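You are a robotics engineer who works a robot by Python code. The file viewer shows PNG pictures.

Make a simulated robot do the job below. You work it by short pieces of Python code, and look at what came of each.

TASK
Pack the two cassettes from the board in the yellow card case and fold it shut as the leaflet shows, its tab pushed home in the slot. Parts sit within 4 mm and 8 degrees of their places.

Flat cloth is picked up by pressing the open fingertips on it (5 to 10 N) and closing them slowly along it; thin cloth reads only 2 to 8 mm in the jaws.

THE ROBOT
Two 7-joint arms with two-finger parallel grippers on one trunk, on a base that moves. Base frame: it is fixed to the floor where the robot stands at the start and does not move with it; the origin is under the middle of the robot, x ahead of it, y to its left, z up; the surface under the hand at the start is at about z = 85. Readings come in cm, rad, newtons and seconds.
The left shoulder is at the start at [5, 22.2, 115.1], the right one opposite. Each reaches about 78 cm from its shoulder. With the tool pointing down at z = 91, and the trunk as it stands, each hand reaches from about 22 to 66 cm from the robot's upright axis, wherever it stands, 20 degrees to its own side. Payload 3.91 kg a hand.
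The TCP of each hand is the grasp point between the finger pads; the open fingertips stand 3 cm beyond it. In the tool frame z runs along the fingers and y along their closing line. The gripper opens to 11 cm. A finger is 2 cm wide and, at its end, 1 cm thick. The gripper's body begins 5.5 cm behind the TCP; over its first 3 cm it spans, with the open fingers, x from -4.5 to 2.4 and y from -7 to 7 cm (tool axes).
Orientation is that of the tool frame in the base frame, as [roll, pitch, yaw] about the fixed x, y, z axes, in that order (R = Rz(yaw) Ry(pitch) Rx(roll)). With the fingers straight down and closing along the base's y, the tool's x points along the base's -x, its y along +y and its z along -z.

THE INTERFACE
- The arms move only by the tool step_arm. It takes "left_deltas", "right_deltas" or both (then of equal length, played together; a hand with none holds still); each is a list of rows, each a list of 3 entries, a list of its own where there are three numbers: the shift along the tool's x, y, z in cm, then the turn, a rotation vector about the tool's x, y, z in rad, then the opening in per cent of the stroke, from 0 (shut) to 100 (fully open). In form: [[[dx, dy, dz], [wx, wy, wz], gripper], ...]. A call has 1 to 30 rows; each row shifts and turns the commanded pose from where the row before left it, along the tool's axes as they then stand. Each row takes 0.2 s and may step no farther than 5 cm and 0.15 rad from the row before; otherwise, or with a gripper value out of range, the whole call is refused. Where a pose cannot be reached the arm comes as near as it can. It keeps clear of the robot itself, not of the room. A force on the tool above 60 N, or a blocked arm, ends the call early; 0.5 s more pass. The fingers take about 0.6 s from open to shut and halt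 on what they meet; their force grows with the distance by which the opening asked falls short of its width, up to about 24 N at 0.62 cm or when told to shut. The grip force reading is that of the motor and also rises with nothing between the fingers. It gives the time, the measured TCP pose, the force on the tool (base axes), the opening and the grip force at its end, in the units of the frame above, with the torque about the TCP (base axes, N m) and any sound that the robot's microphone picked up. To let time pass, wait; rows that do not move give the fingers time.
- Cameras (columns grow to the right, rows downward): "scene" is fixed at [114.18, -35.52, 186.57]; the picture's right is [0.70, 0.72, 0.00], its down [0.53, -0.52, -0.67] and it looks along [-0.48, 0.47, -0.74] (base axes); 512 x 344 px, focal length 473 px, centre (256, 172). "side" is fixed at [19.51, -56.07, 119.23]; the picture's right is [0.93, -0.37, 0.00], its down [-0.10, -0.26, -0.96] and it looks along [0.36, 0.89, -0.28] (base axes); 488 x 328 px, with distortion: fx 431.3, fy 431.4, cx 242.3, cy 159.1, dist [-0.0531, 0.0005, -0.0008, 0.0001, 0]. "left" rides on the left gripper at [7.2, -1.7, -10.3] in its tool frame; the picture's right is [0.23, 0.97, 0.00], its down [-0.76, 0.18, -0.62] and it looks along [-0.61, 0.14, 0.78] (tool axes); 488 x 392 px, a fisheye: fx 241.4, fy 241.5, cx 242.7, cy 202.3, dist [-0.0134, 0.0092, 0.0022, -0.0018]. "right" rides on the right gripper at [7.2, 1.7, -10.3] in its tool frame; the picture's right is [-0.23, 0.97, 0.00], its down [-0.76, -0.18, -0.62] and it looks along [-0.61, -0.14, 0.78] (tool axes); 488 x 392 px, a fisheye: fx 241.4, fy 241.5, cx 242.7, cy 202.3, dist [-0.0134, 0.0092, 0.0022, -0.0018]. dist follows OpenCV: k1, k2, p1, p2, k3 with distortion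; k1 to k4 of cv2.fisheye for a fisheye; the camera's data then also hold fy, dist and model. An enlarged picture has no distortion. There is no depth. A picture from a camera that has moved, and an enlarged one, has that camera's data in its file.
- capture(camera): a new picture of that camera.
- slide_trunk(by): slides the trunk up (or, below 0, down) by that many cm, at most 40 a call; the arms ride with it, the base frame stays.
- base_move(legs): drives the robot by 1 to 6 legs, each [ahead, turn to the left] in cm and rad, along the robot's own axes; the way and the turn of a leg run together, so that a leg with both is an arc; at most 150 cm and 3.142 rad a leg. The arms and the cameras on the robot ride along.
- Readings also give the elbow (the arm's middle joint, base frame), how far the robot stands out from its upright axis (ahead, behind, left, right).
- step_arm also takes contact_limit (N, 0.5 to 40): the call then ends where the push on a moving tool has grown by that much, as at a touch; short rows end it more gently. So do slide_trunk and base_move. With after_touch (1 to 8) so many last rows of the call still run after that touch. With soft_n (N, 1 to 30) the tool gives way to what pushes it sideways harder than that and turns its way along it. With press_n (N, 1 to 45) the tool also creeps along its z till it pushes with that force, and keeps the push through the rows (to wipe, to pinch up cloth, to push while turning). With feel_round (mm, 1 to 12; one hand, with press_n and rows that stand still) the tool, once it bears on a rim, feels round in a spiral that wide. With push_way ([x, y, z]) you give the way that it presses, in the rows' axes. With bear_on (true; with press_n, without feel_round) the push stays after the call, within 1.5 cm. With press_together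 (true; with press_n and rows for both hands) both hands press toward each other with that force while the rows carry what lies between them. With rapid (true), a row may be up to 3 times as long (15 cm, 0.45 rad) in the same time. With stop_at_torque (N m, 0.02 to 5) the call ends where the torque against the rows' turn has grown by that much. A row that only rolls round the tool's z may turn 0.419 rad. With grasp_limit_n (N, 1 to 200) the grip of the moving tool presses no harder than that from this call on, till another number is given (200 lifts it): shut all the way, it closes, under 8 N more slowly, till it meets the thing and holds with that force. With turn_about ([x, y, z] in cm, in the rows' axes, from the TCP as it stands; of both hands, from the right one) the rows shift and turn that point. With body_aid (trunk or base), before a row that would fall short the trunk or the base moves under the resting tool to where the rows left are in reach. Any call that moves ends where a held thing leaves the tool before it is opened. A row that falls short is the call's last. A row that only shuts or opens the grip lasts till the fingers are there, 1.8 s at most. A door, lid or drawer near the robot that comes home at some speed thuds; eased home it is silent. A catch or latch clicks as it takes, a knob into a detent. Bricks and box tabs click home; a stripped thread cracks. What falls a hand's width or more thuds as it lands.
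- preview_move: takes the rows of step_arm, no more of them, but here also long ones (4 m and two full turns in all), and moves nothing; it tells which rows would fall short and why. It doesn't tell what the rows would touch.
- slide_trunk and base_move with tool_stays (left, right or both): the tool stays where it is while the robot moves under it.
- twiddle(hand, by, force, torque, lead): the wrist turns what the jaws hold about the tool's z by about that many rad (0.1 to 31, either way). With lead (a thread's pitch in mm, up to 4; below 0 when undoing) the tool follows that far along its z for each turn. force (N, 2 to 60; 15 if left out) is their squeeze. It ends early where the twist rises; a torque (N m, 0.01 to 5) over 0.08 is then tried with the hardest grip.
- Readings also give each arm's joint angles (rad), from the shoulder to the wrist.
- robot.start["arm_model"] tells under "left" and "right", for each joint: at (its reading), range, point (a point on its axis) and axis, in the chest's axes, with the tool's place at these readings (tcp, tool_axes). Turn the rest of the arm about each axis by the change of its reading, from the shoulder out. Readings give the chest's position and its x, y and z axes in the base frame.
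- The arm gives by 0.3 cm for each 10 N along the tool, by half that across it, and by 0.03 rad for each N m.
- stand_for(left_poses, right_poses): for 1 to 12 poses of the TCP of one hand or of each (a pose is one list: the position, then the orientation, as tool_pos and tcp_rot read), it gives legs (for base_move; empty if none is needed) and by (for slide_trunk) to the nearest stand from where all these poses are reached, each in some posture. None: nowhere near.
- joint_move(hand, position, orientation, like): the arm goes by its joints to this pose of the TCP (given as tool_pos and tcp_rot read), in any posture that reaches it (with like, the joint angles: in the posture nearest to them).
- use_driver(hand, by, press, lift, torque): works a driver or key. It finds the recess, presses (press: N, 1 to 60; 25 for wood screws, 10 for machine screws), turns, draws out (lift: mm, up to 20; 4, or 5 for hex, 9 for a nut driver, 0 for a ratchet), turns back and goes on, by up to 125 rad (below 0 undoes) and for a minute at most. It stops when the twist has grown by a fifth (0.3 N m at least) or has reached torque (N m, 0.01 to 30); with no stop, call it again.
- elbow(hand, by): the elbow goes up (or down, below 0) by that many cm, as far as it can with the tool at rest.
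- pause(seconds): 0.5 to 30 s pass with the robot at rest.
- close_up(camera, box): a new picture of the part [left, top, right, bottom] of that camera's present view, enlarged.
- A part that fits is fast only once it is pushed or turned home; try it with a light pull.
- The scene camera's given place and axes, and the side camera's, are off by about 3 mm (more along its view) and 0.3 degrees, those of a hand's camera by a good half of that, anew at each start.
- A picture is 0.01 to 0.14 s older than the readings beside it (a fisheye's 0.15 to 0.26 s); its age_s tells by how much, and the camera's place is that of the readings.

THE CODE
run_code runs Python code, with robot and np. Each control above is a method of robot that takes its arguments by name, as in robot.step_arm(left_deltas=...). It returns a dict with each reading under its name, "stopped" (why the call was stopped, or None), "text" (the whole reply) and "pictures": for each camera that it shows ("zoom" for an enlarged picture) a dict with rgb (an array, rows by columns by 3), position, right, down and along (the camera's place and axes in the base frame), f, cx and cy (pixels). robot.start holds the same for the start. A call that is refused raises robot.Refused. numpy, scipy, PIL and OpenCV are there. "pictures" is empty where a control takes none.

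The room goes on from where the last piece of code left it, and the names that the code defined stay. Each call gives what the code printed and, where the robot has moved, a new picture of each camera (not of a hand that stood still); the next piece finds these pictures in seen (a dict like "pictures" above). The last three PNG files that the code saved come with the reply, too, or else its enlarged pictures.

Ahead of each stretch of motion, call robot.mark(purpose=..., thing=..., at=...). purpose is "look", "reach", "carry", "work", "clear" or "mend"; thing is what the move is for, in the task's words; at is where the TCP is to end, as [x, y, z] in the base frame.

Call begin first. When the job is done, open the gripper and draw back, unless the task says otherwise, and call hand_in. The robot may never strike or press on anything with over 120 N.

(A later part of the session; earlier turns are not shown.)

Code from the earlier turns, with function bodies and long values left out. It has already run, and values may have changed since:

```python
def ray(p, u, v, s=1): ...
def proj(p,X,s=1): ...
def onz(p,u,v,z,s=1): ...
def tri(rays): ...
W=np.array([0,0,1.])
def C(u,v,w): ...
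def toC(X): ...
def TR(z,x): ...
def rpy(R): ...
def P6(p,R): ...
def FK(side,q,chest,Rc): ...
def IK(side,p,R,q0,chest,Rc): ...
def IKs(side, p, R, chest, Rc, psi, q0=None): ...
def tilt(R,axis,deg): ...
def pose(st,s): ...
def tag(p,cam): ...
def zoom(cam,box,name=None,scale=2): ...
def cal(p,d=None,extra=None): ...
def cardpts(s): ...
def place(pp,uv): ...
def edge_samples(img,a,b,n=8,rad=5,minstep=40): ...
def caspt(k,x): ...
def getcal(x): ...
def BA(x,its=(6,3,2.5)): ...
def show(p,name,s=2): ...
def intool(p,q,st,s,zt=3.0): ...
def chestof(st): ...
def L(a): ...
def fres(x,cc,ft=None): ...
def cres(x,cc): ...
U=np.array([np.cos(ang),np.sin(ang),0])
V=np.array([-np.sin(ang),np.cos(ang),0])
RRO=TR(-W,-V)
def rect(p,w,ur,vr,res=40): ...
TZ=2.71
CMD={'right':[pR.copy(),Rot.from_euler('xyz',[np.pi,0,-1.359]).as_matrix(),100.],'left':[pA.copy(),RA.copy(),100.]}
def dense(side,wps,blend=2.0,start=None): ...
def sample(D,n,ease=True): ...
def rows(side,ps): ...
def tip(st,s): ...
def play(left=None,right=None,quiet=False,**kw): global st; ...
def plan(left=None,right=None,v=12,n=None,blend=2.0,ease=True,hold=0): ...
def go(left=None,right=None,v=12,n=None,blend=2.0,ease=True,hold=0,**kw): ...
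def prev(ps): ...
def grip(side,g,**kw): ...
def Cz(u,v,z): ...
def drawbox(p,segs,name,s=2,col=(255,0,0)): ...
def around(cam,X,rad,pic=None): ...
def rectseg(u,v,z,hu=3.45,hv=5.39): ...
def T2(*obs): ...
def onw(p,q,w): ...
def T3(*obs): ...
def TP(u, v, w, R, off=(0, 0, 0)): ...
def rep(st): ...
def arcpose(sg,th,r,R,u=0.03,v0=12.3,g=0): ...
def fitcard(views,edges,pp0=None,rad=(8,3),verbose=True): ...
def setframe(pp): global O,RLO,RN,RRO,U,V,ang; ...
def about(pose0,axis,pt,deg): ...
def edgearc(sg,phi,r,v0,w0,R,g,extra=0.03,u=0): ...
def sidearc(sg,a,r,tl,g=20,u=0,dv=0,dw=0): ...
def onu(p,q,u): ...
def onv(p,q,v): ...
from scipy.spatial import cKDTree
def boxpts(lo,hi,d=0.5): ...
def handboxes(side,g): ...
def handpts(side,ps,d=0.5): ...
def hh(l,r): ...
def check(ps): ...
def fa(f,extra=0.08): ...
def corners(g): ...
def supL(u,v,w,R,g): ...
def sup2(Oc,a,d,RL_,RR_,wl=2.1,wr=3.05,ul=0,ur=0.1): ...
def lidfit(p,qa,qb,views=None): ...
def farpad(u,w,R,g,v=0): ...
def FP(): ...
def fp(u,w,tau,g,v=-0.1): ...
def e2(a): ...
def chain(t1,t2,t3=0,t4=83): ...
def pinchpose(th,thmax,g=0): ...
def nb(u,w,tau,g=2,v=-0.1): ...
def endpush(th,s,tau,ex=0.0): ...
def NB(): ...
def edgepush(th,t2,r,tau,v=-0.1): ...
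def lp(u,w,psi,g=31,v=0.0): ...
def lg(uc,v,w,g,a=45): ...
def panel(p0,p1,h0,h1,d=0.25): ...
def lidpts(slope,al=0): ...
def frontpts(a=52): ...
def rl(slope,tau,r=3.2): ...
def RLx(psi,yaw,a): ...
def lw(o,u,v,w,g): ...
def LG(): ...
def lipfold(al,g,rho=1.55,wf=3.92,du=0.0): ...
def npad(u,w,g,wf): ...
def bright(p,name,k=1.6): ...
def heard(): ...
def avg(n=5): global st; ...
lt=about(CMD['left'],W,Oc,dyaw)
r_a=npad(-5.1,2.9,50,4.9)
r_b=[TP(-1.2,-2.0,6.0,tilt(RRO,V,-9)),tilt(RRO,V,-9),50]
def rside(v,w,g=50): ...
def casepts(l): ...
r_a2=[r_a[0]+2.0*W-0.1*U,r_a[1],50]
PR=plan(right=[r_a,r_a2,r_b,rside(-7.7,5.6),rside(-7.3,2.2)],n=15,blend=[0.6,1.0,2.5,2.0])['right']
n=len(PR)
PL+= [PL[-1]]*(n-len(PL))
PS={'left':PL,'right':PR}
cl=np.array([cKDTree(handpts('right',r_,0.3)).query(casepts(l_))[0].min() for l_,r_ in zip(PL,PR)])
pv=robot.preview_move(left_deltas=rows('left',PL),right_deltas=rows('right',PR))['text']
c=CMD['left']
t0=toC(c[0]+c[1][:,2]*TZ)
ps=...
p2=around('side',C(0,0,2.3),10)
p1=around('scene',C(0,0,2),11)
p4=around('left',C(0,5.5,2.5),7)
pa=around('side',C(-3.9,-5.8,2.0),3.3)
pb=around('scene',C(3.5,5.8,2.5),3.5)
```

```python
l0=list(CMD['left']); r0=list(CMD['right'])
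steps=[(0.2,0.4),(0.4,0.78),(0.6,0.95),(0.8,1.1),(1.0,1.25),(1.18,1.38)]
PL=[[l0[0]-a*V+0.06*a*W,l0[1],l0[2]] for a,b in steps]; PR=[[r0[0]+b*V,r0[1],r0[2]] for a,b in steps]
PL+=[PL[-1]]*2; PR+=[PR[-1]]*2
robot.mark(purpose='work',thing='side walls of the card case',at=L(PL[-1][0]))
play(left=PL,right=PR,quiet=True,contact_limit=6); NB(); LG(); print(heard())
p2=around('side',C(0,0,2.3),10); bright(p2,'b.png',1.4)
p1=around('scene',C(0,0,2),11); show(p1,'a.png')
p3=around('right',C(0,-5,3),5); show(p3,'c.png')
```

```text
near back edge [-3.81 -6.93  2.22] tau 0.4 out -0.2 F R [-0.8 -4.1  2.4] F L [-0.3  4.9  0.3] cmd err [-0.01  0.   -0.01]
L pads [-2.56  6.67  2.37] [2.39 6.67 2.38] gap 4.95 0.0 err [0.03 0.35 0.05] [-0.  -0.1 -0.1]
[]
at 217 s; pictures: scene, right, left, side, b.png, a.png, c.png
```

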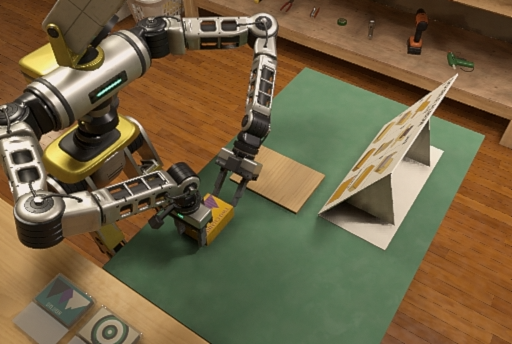

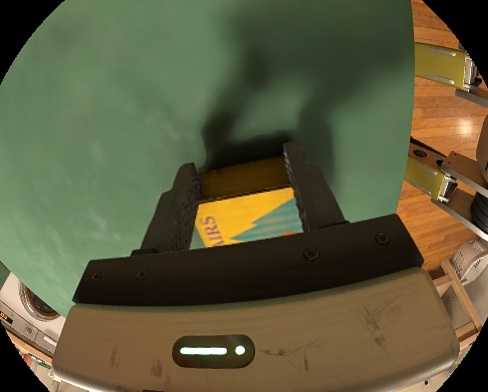

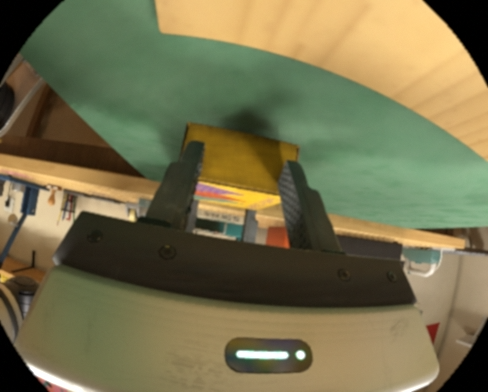

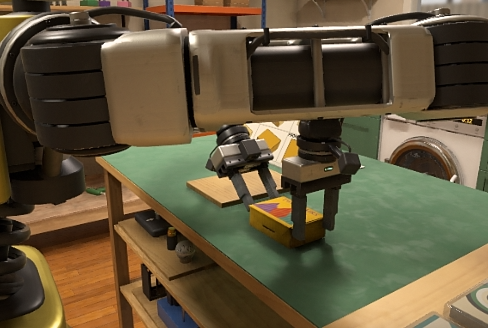

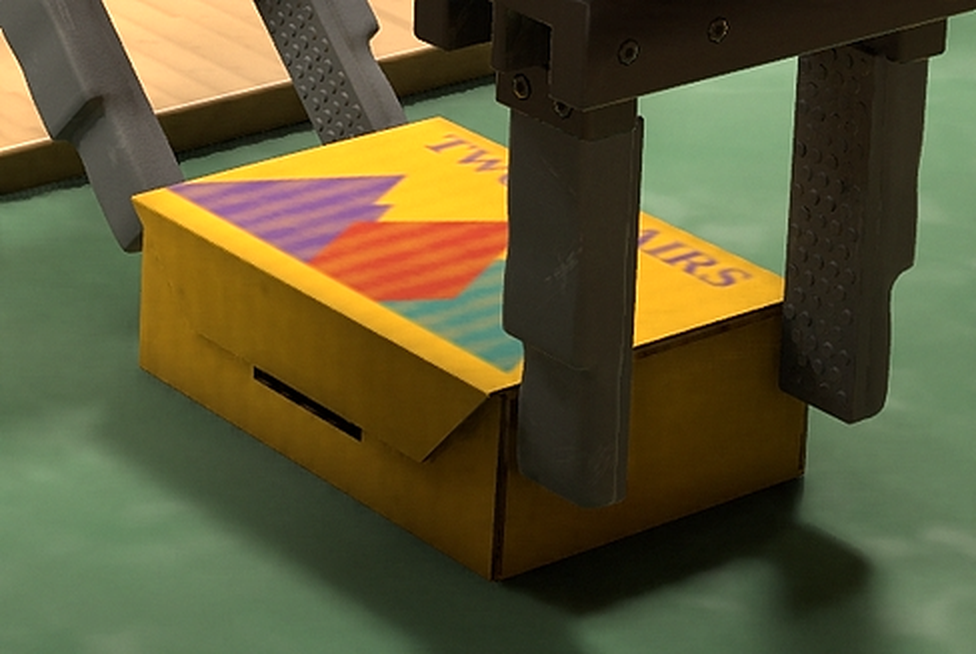

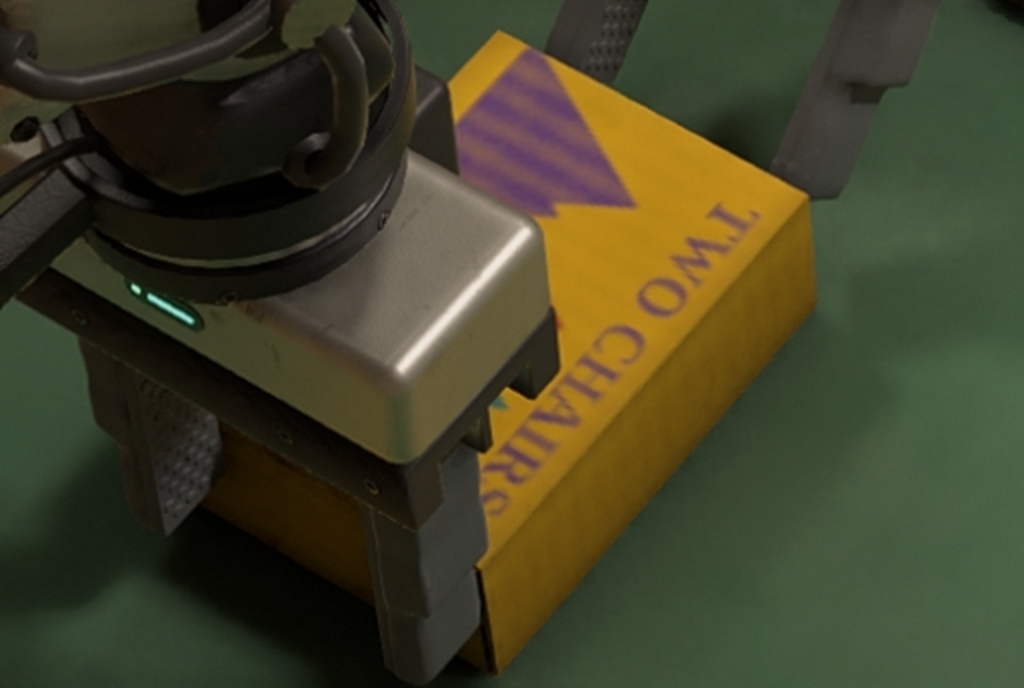

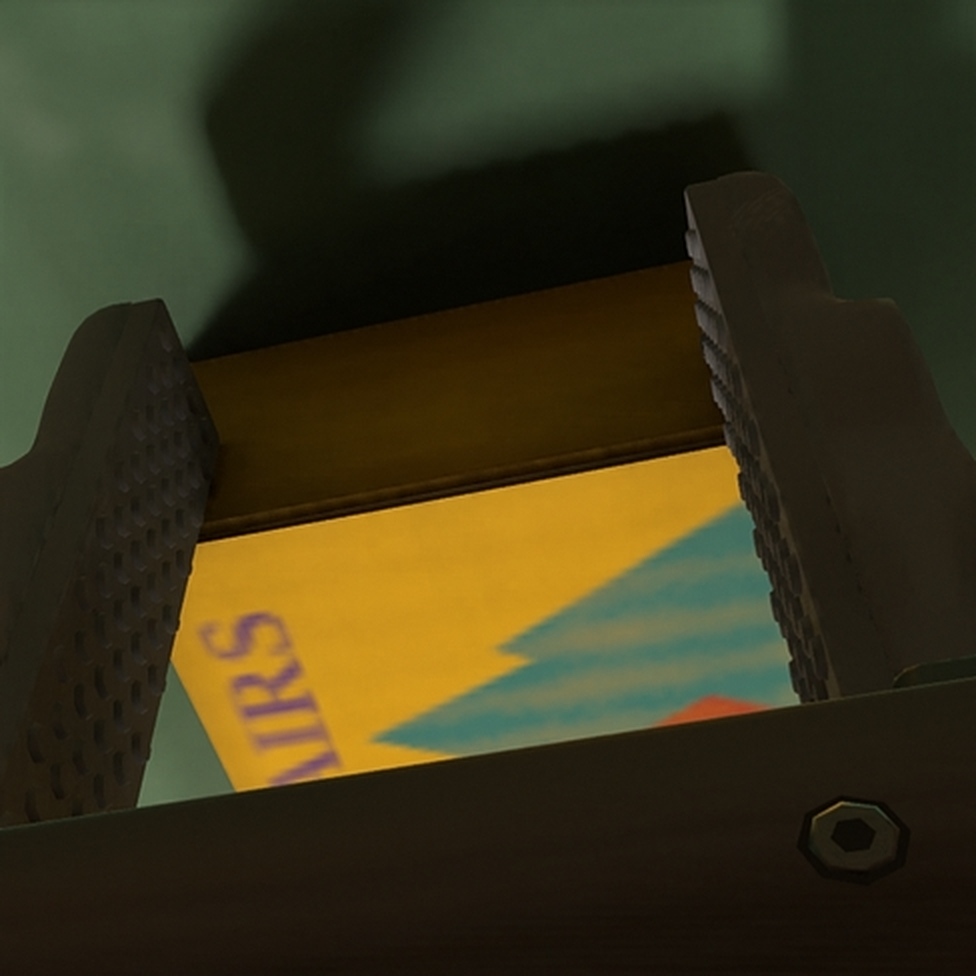

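```python
l1=list(CMD['left']); r1=list(CMD['right'])
PL=[[l1[0]+a*V,l1[1],l1[2]] for a in (0.3,0.8,1.3)]; PR=[[r1[0]-a*V,r1[1],r1[2]] for a in (0.3,0.8,1.3)]
robot.mark(purpose='clear',thing='card case',at=L(C(-1,13,14)))
play(left=PL,right=PR,quiet=True); NB(); print(heard())
pa=around('scene',C(0,0,2),11); show(pa,'c.png')
st=robot.pause(seconds=3); print(heard())
p2=around('side',C(0,0,2.3),10); bright(p2,'b.png',1.4)
p1=around('scene',C(0,0,2),11); show(p1,'a.png')
```

```text
near back edge [-3.81 -8.13  2.11] tau 0.4 out -0.0 F R [ 0.1 -0.   0.8] F L [-0.8  0.3  0.4] cmd err [-0.01  0.1  -0.12]
[]
[]
at 221 s; pictures: scene, right, left, side, c.png, b.png, a.png
```

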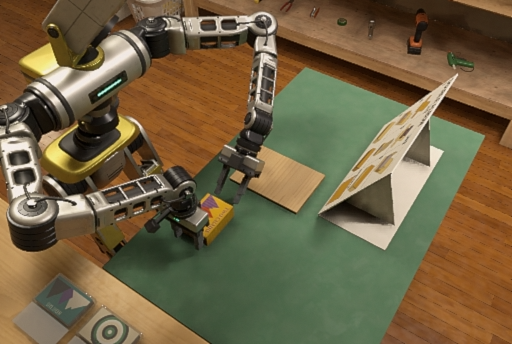

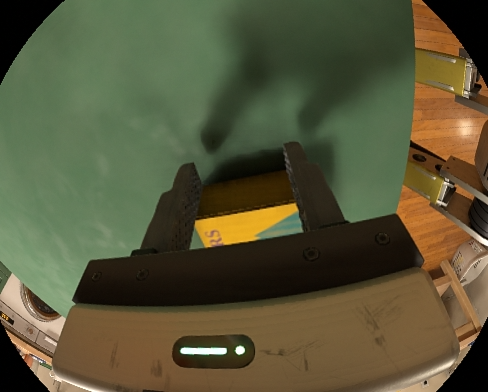

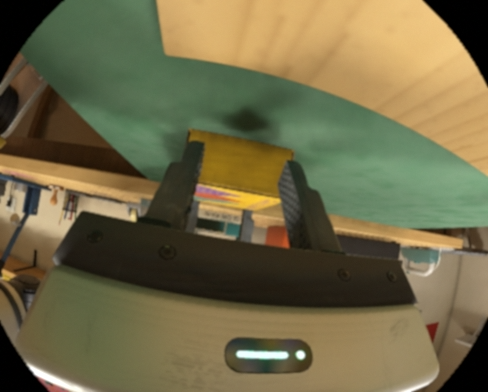

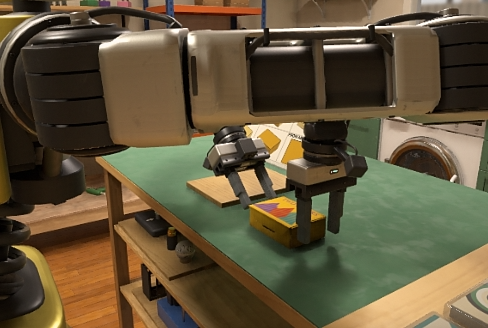

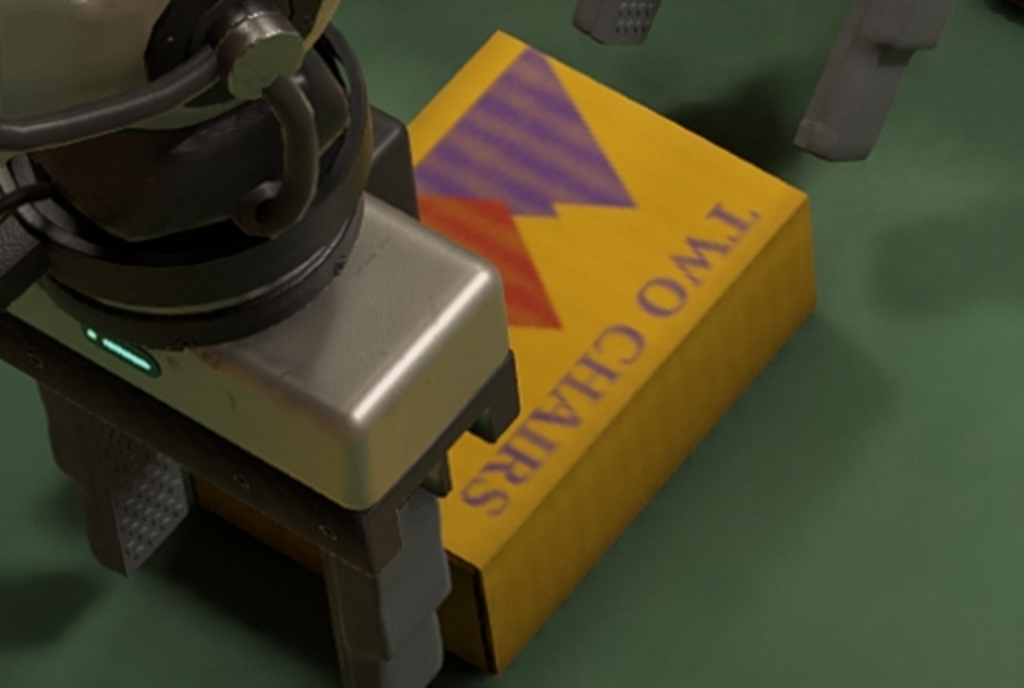

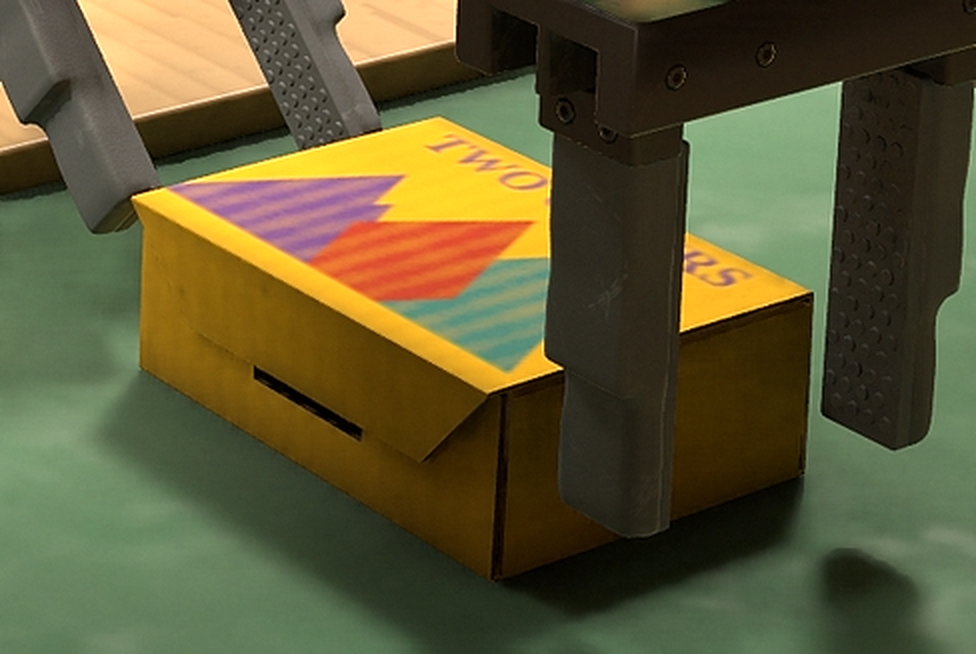

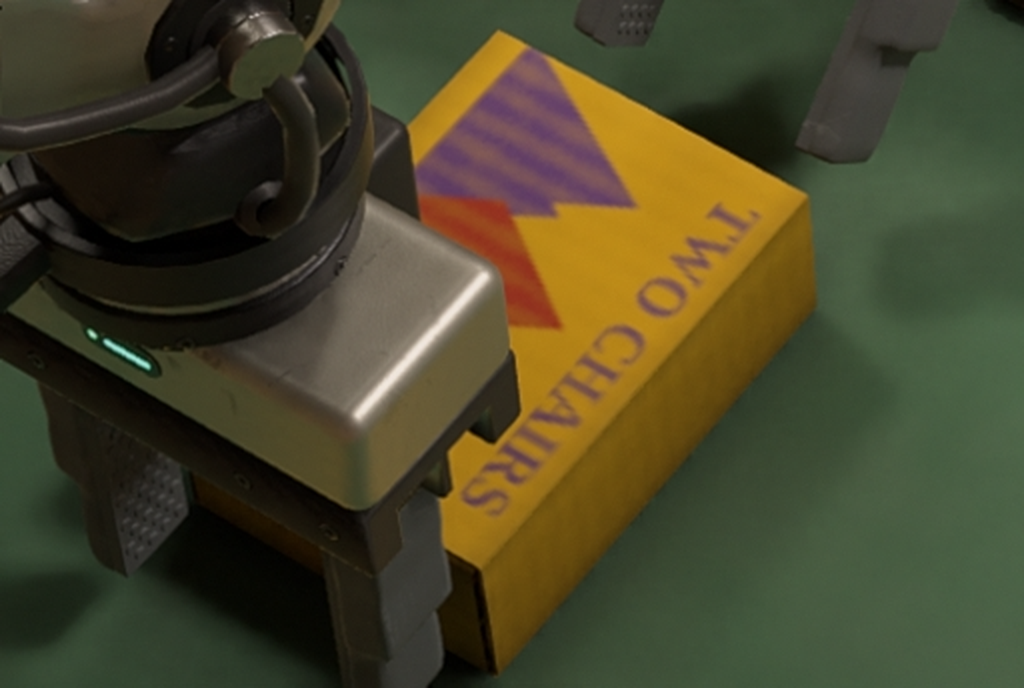

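```python
lc=lg(-3,12.5,14,100,25); rc=[TP(-4,-13,14,RRO),RRO,100]
PS=plan(left=[lc],right=[rc],v=14)
pv=robot.preview_move(left_deltas=rows('left',PS['left']),right_deltas=rows('right',PS['right']))['text']; print(pv); check(PS)
if 'every row' in pv:
    robot.mark(purpose='clear',thing='card case',at=L(lc[0]))
    play(**PS,quiet=True); print(heard(), st['stopped'], st['stops so far'])
    p2=around('side',C(0,0,2),9); bright(p2,'b.png',1.5)
    p1=around('scene',C(0,0,2),11); show(p1,'a.png')
    p5=around('side',C(-4,-0.5,1.6),4); bright(p5,'c.png',2.5)
```

```text
every row is in reach
hand gap [13.7 15.2 17.  18.5 19.6 20.2]
left lowest [ 2.8  4.9  7.6 10.2 12.4 13.6]
right lowest [ 3.3  5.5  8.1 10.7 12.9 14. ]
[] None 2, the hardest at 60 N
at 223 s; pictures: scene, right, left, side, b.png, a.png, c.png
```

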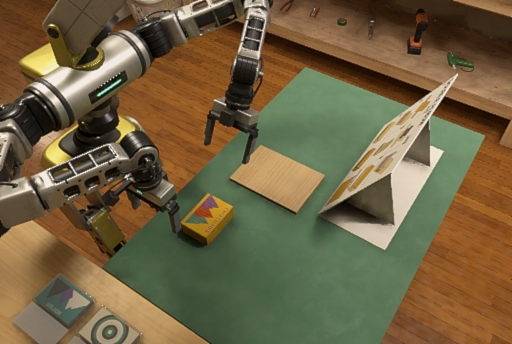

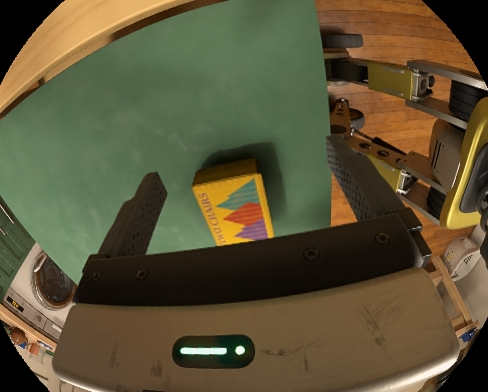

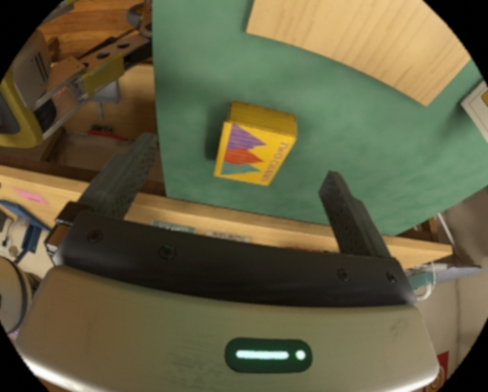

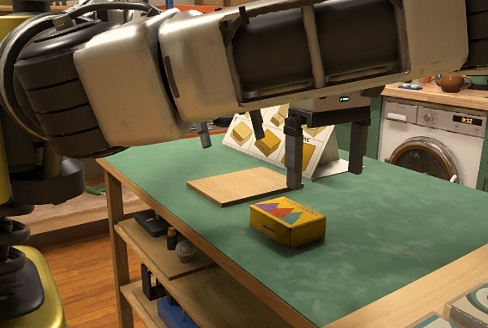

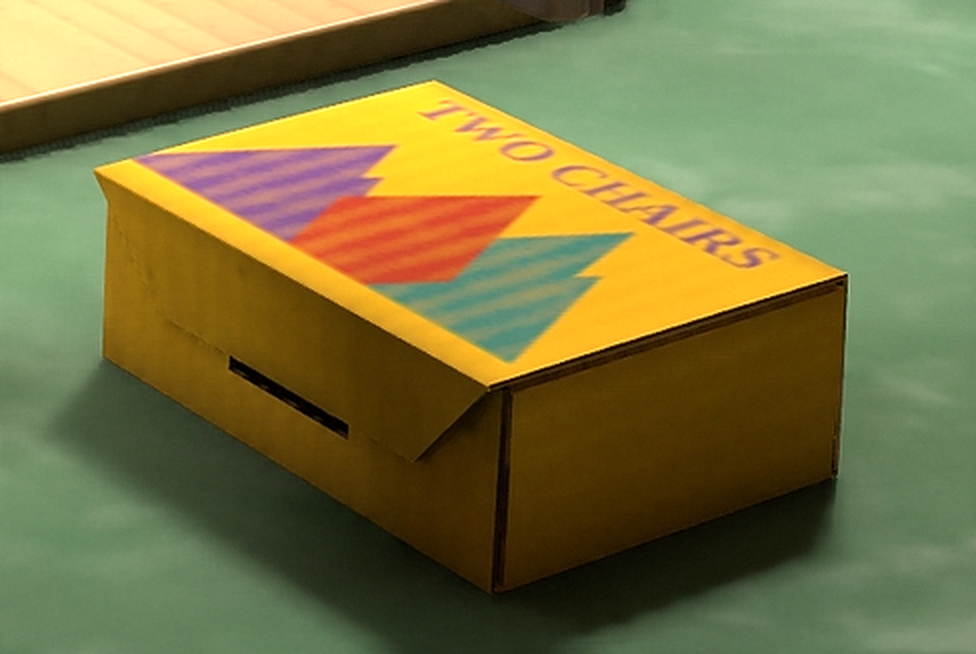

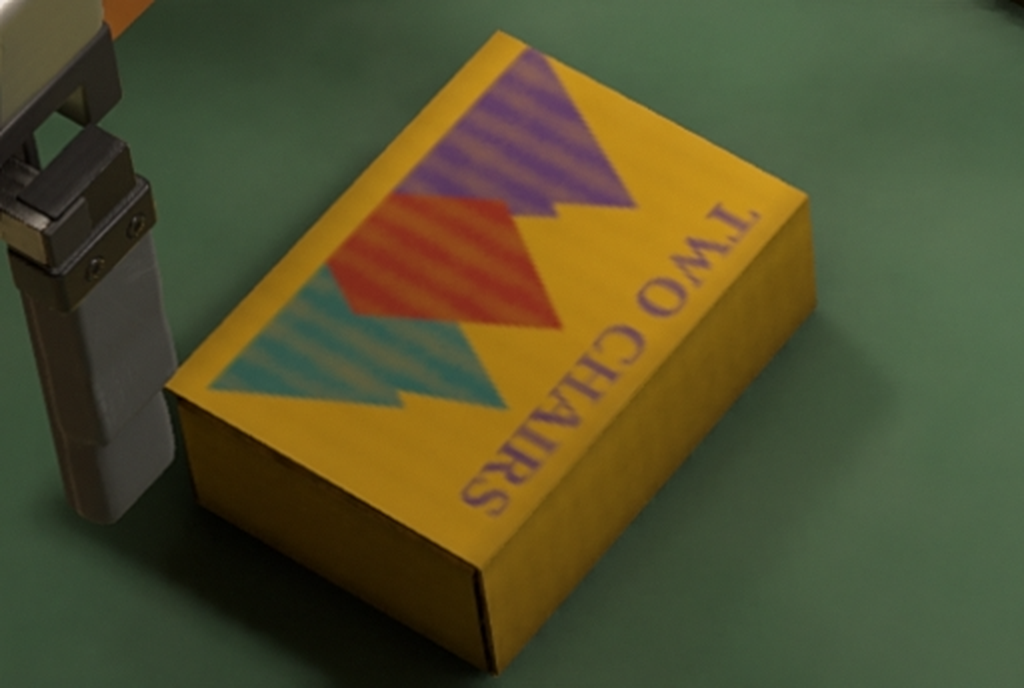

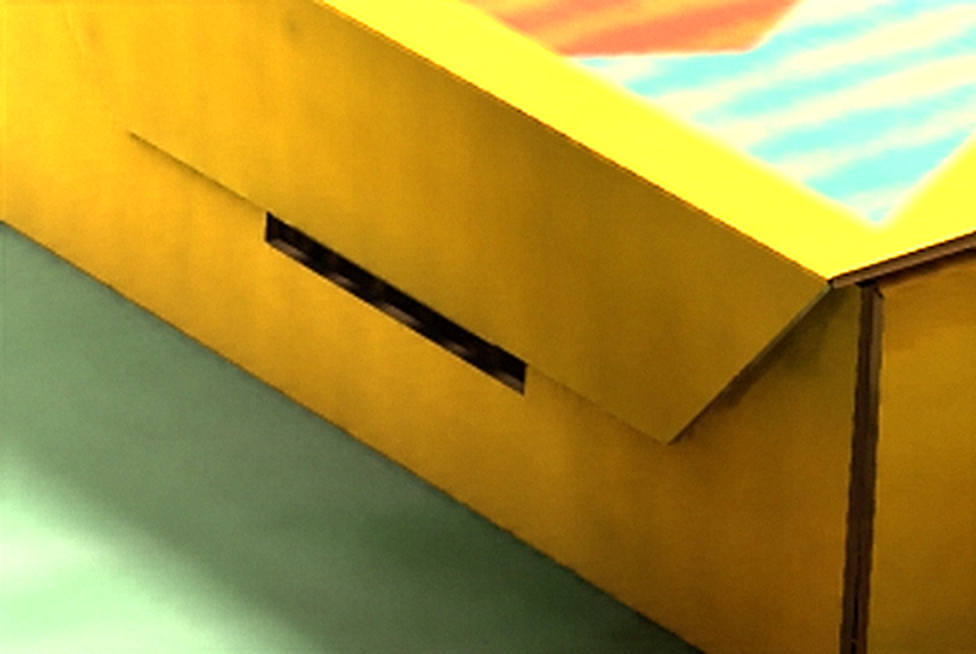

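Request:
hand_in()

```text
Handed in.
```

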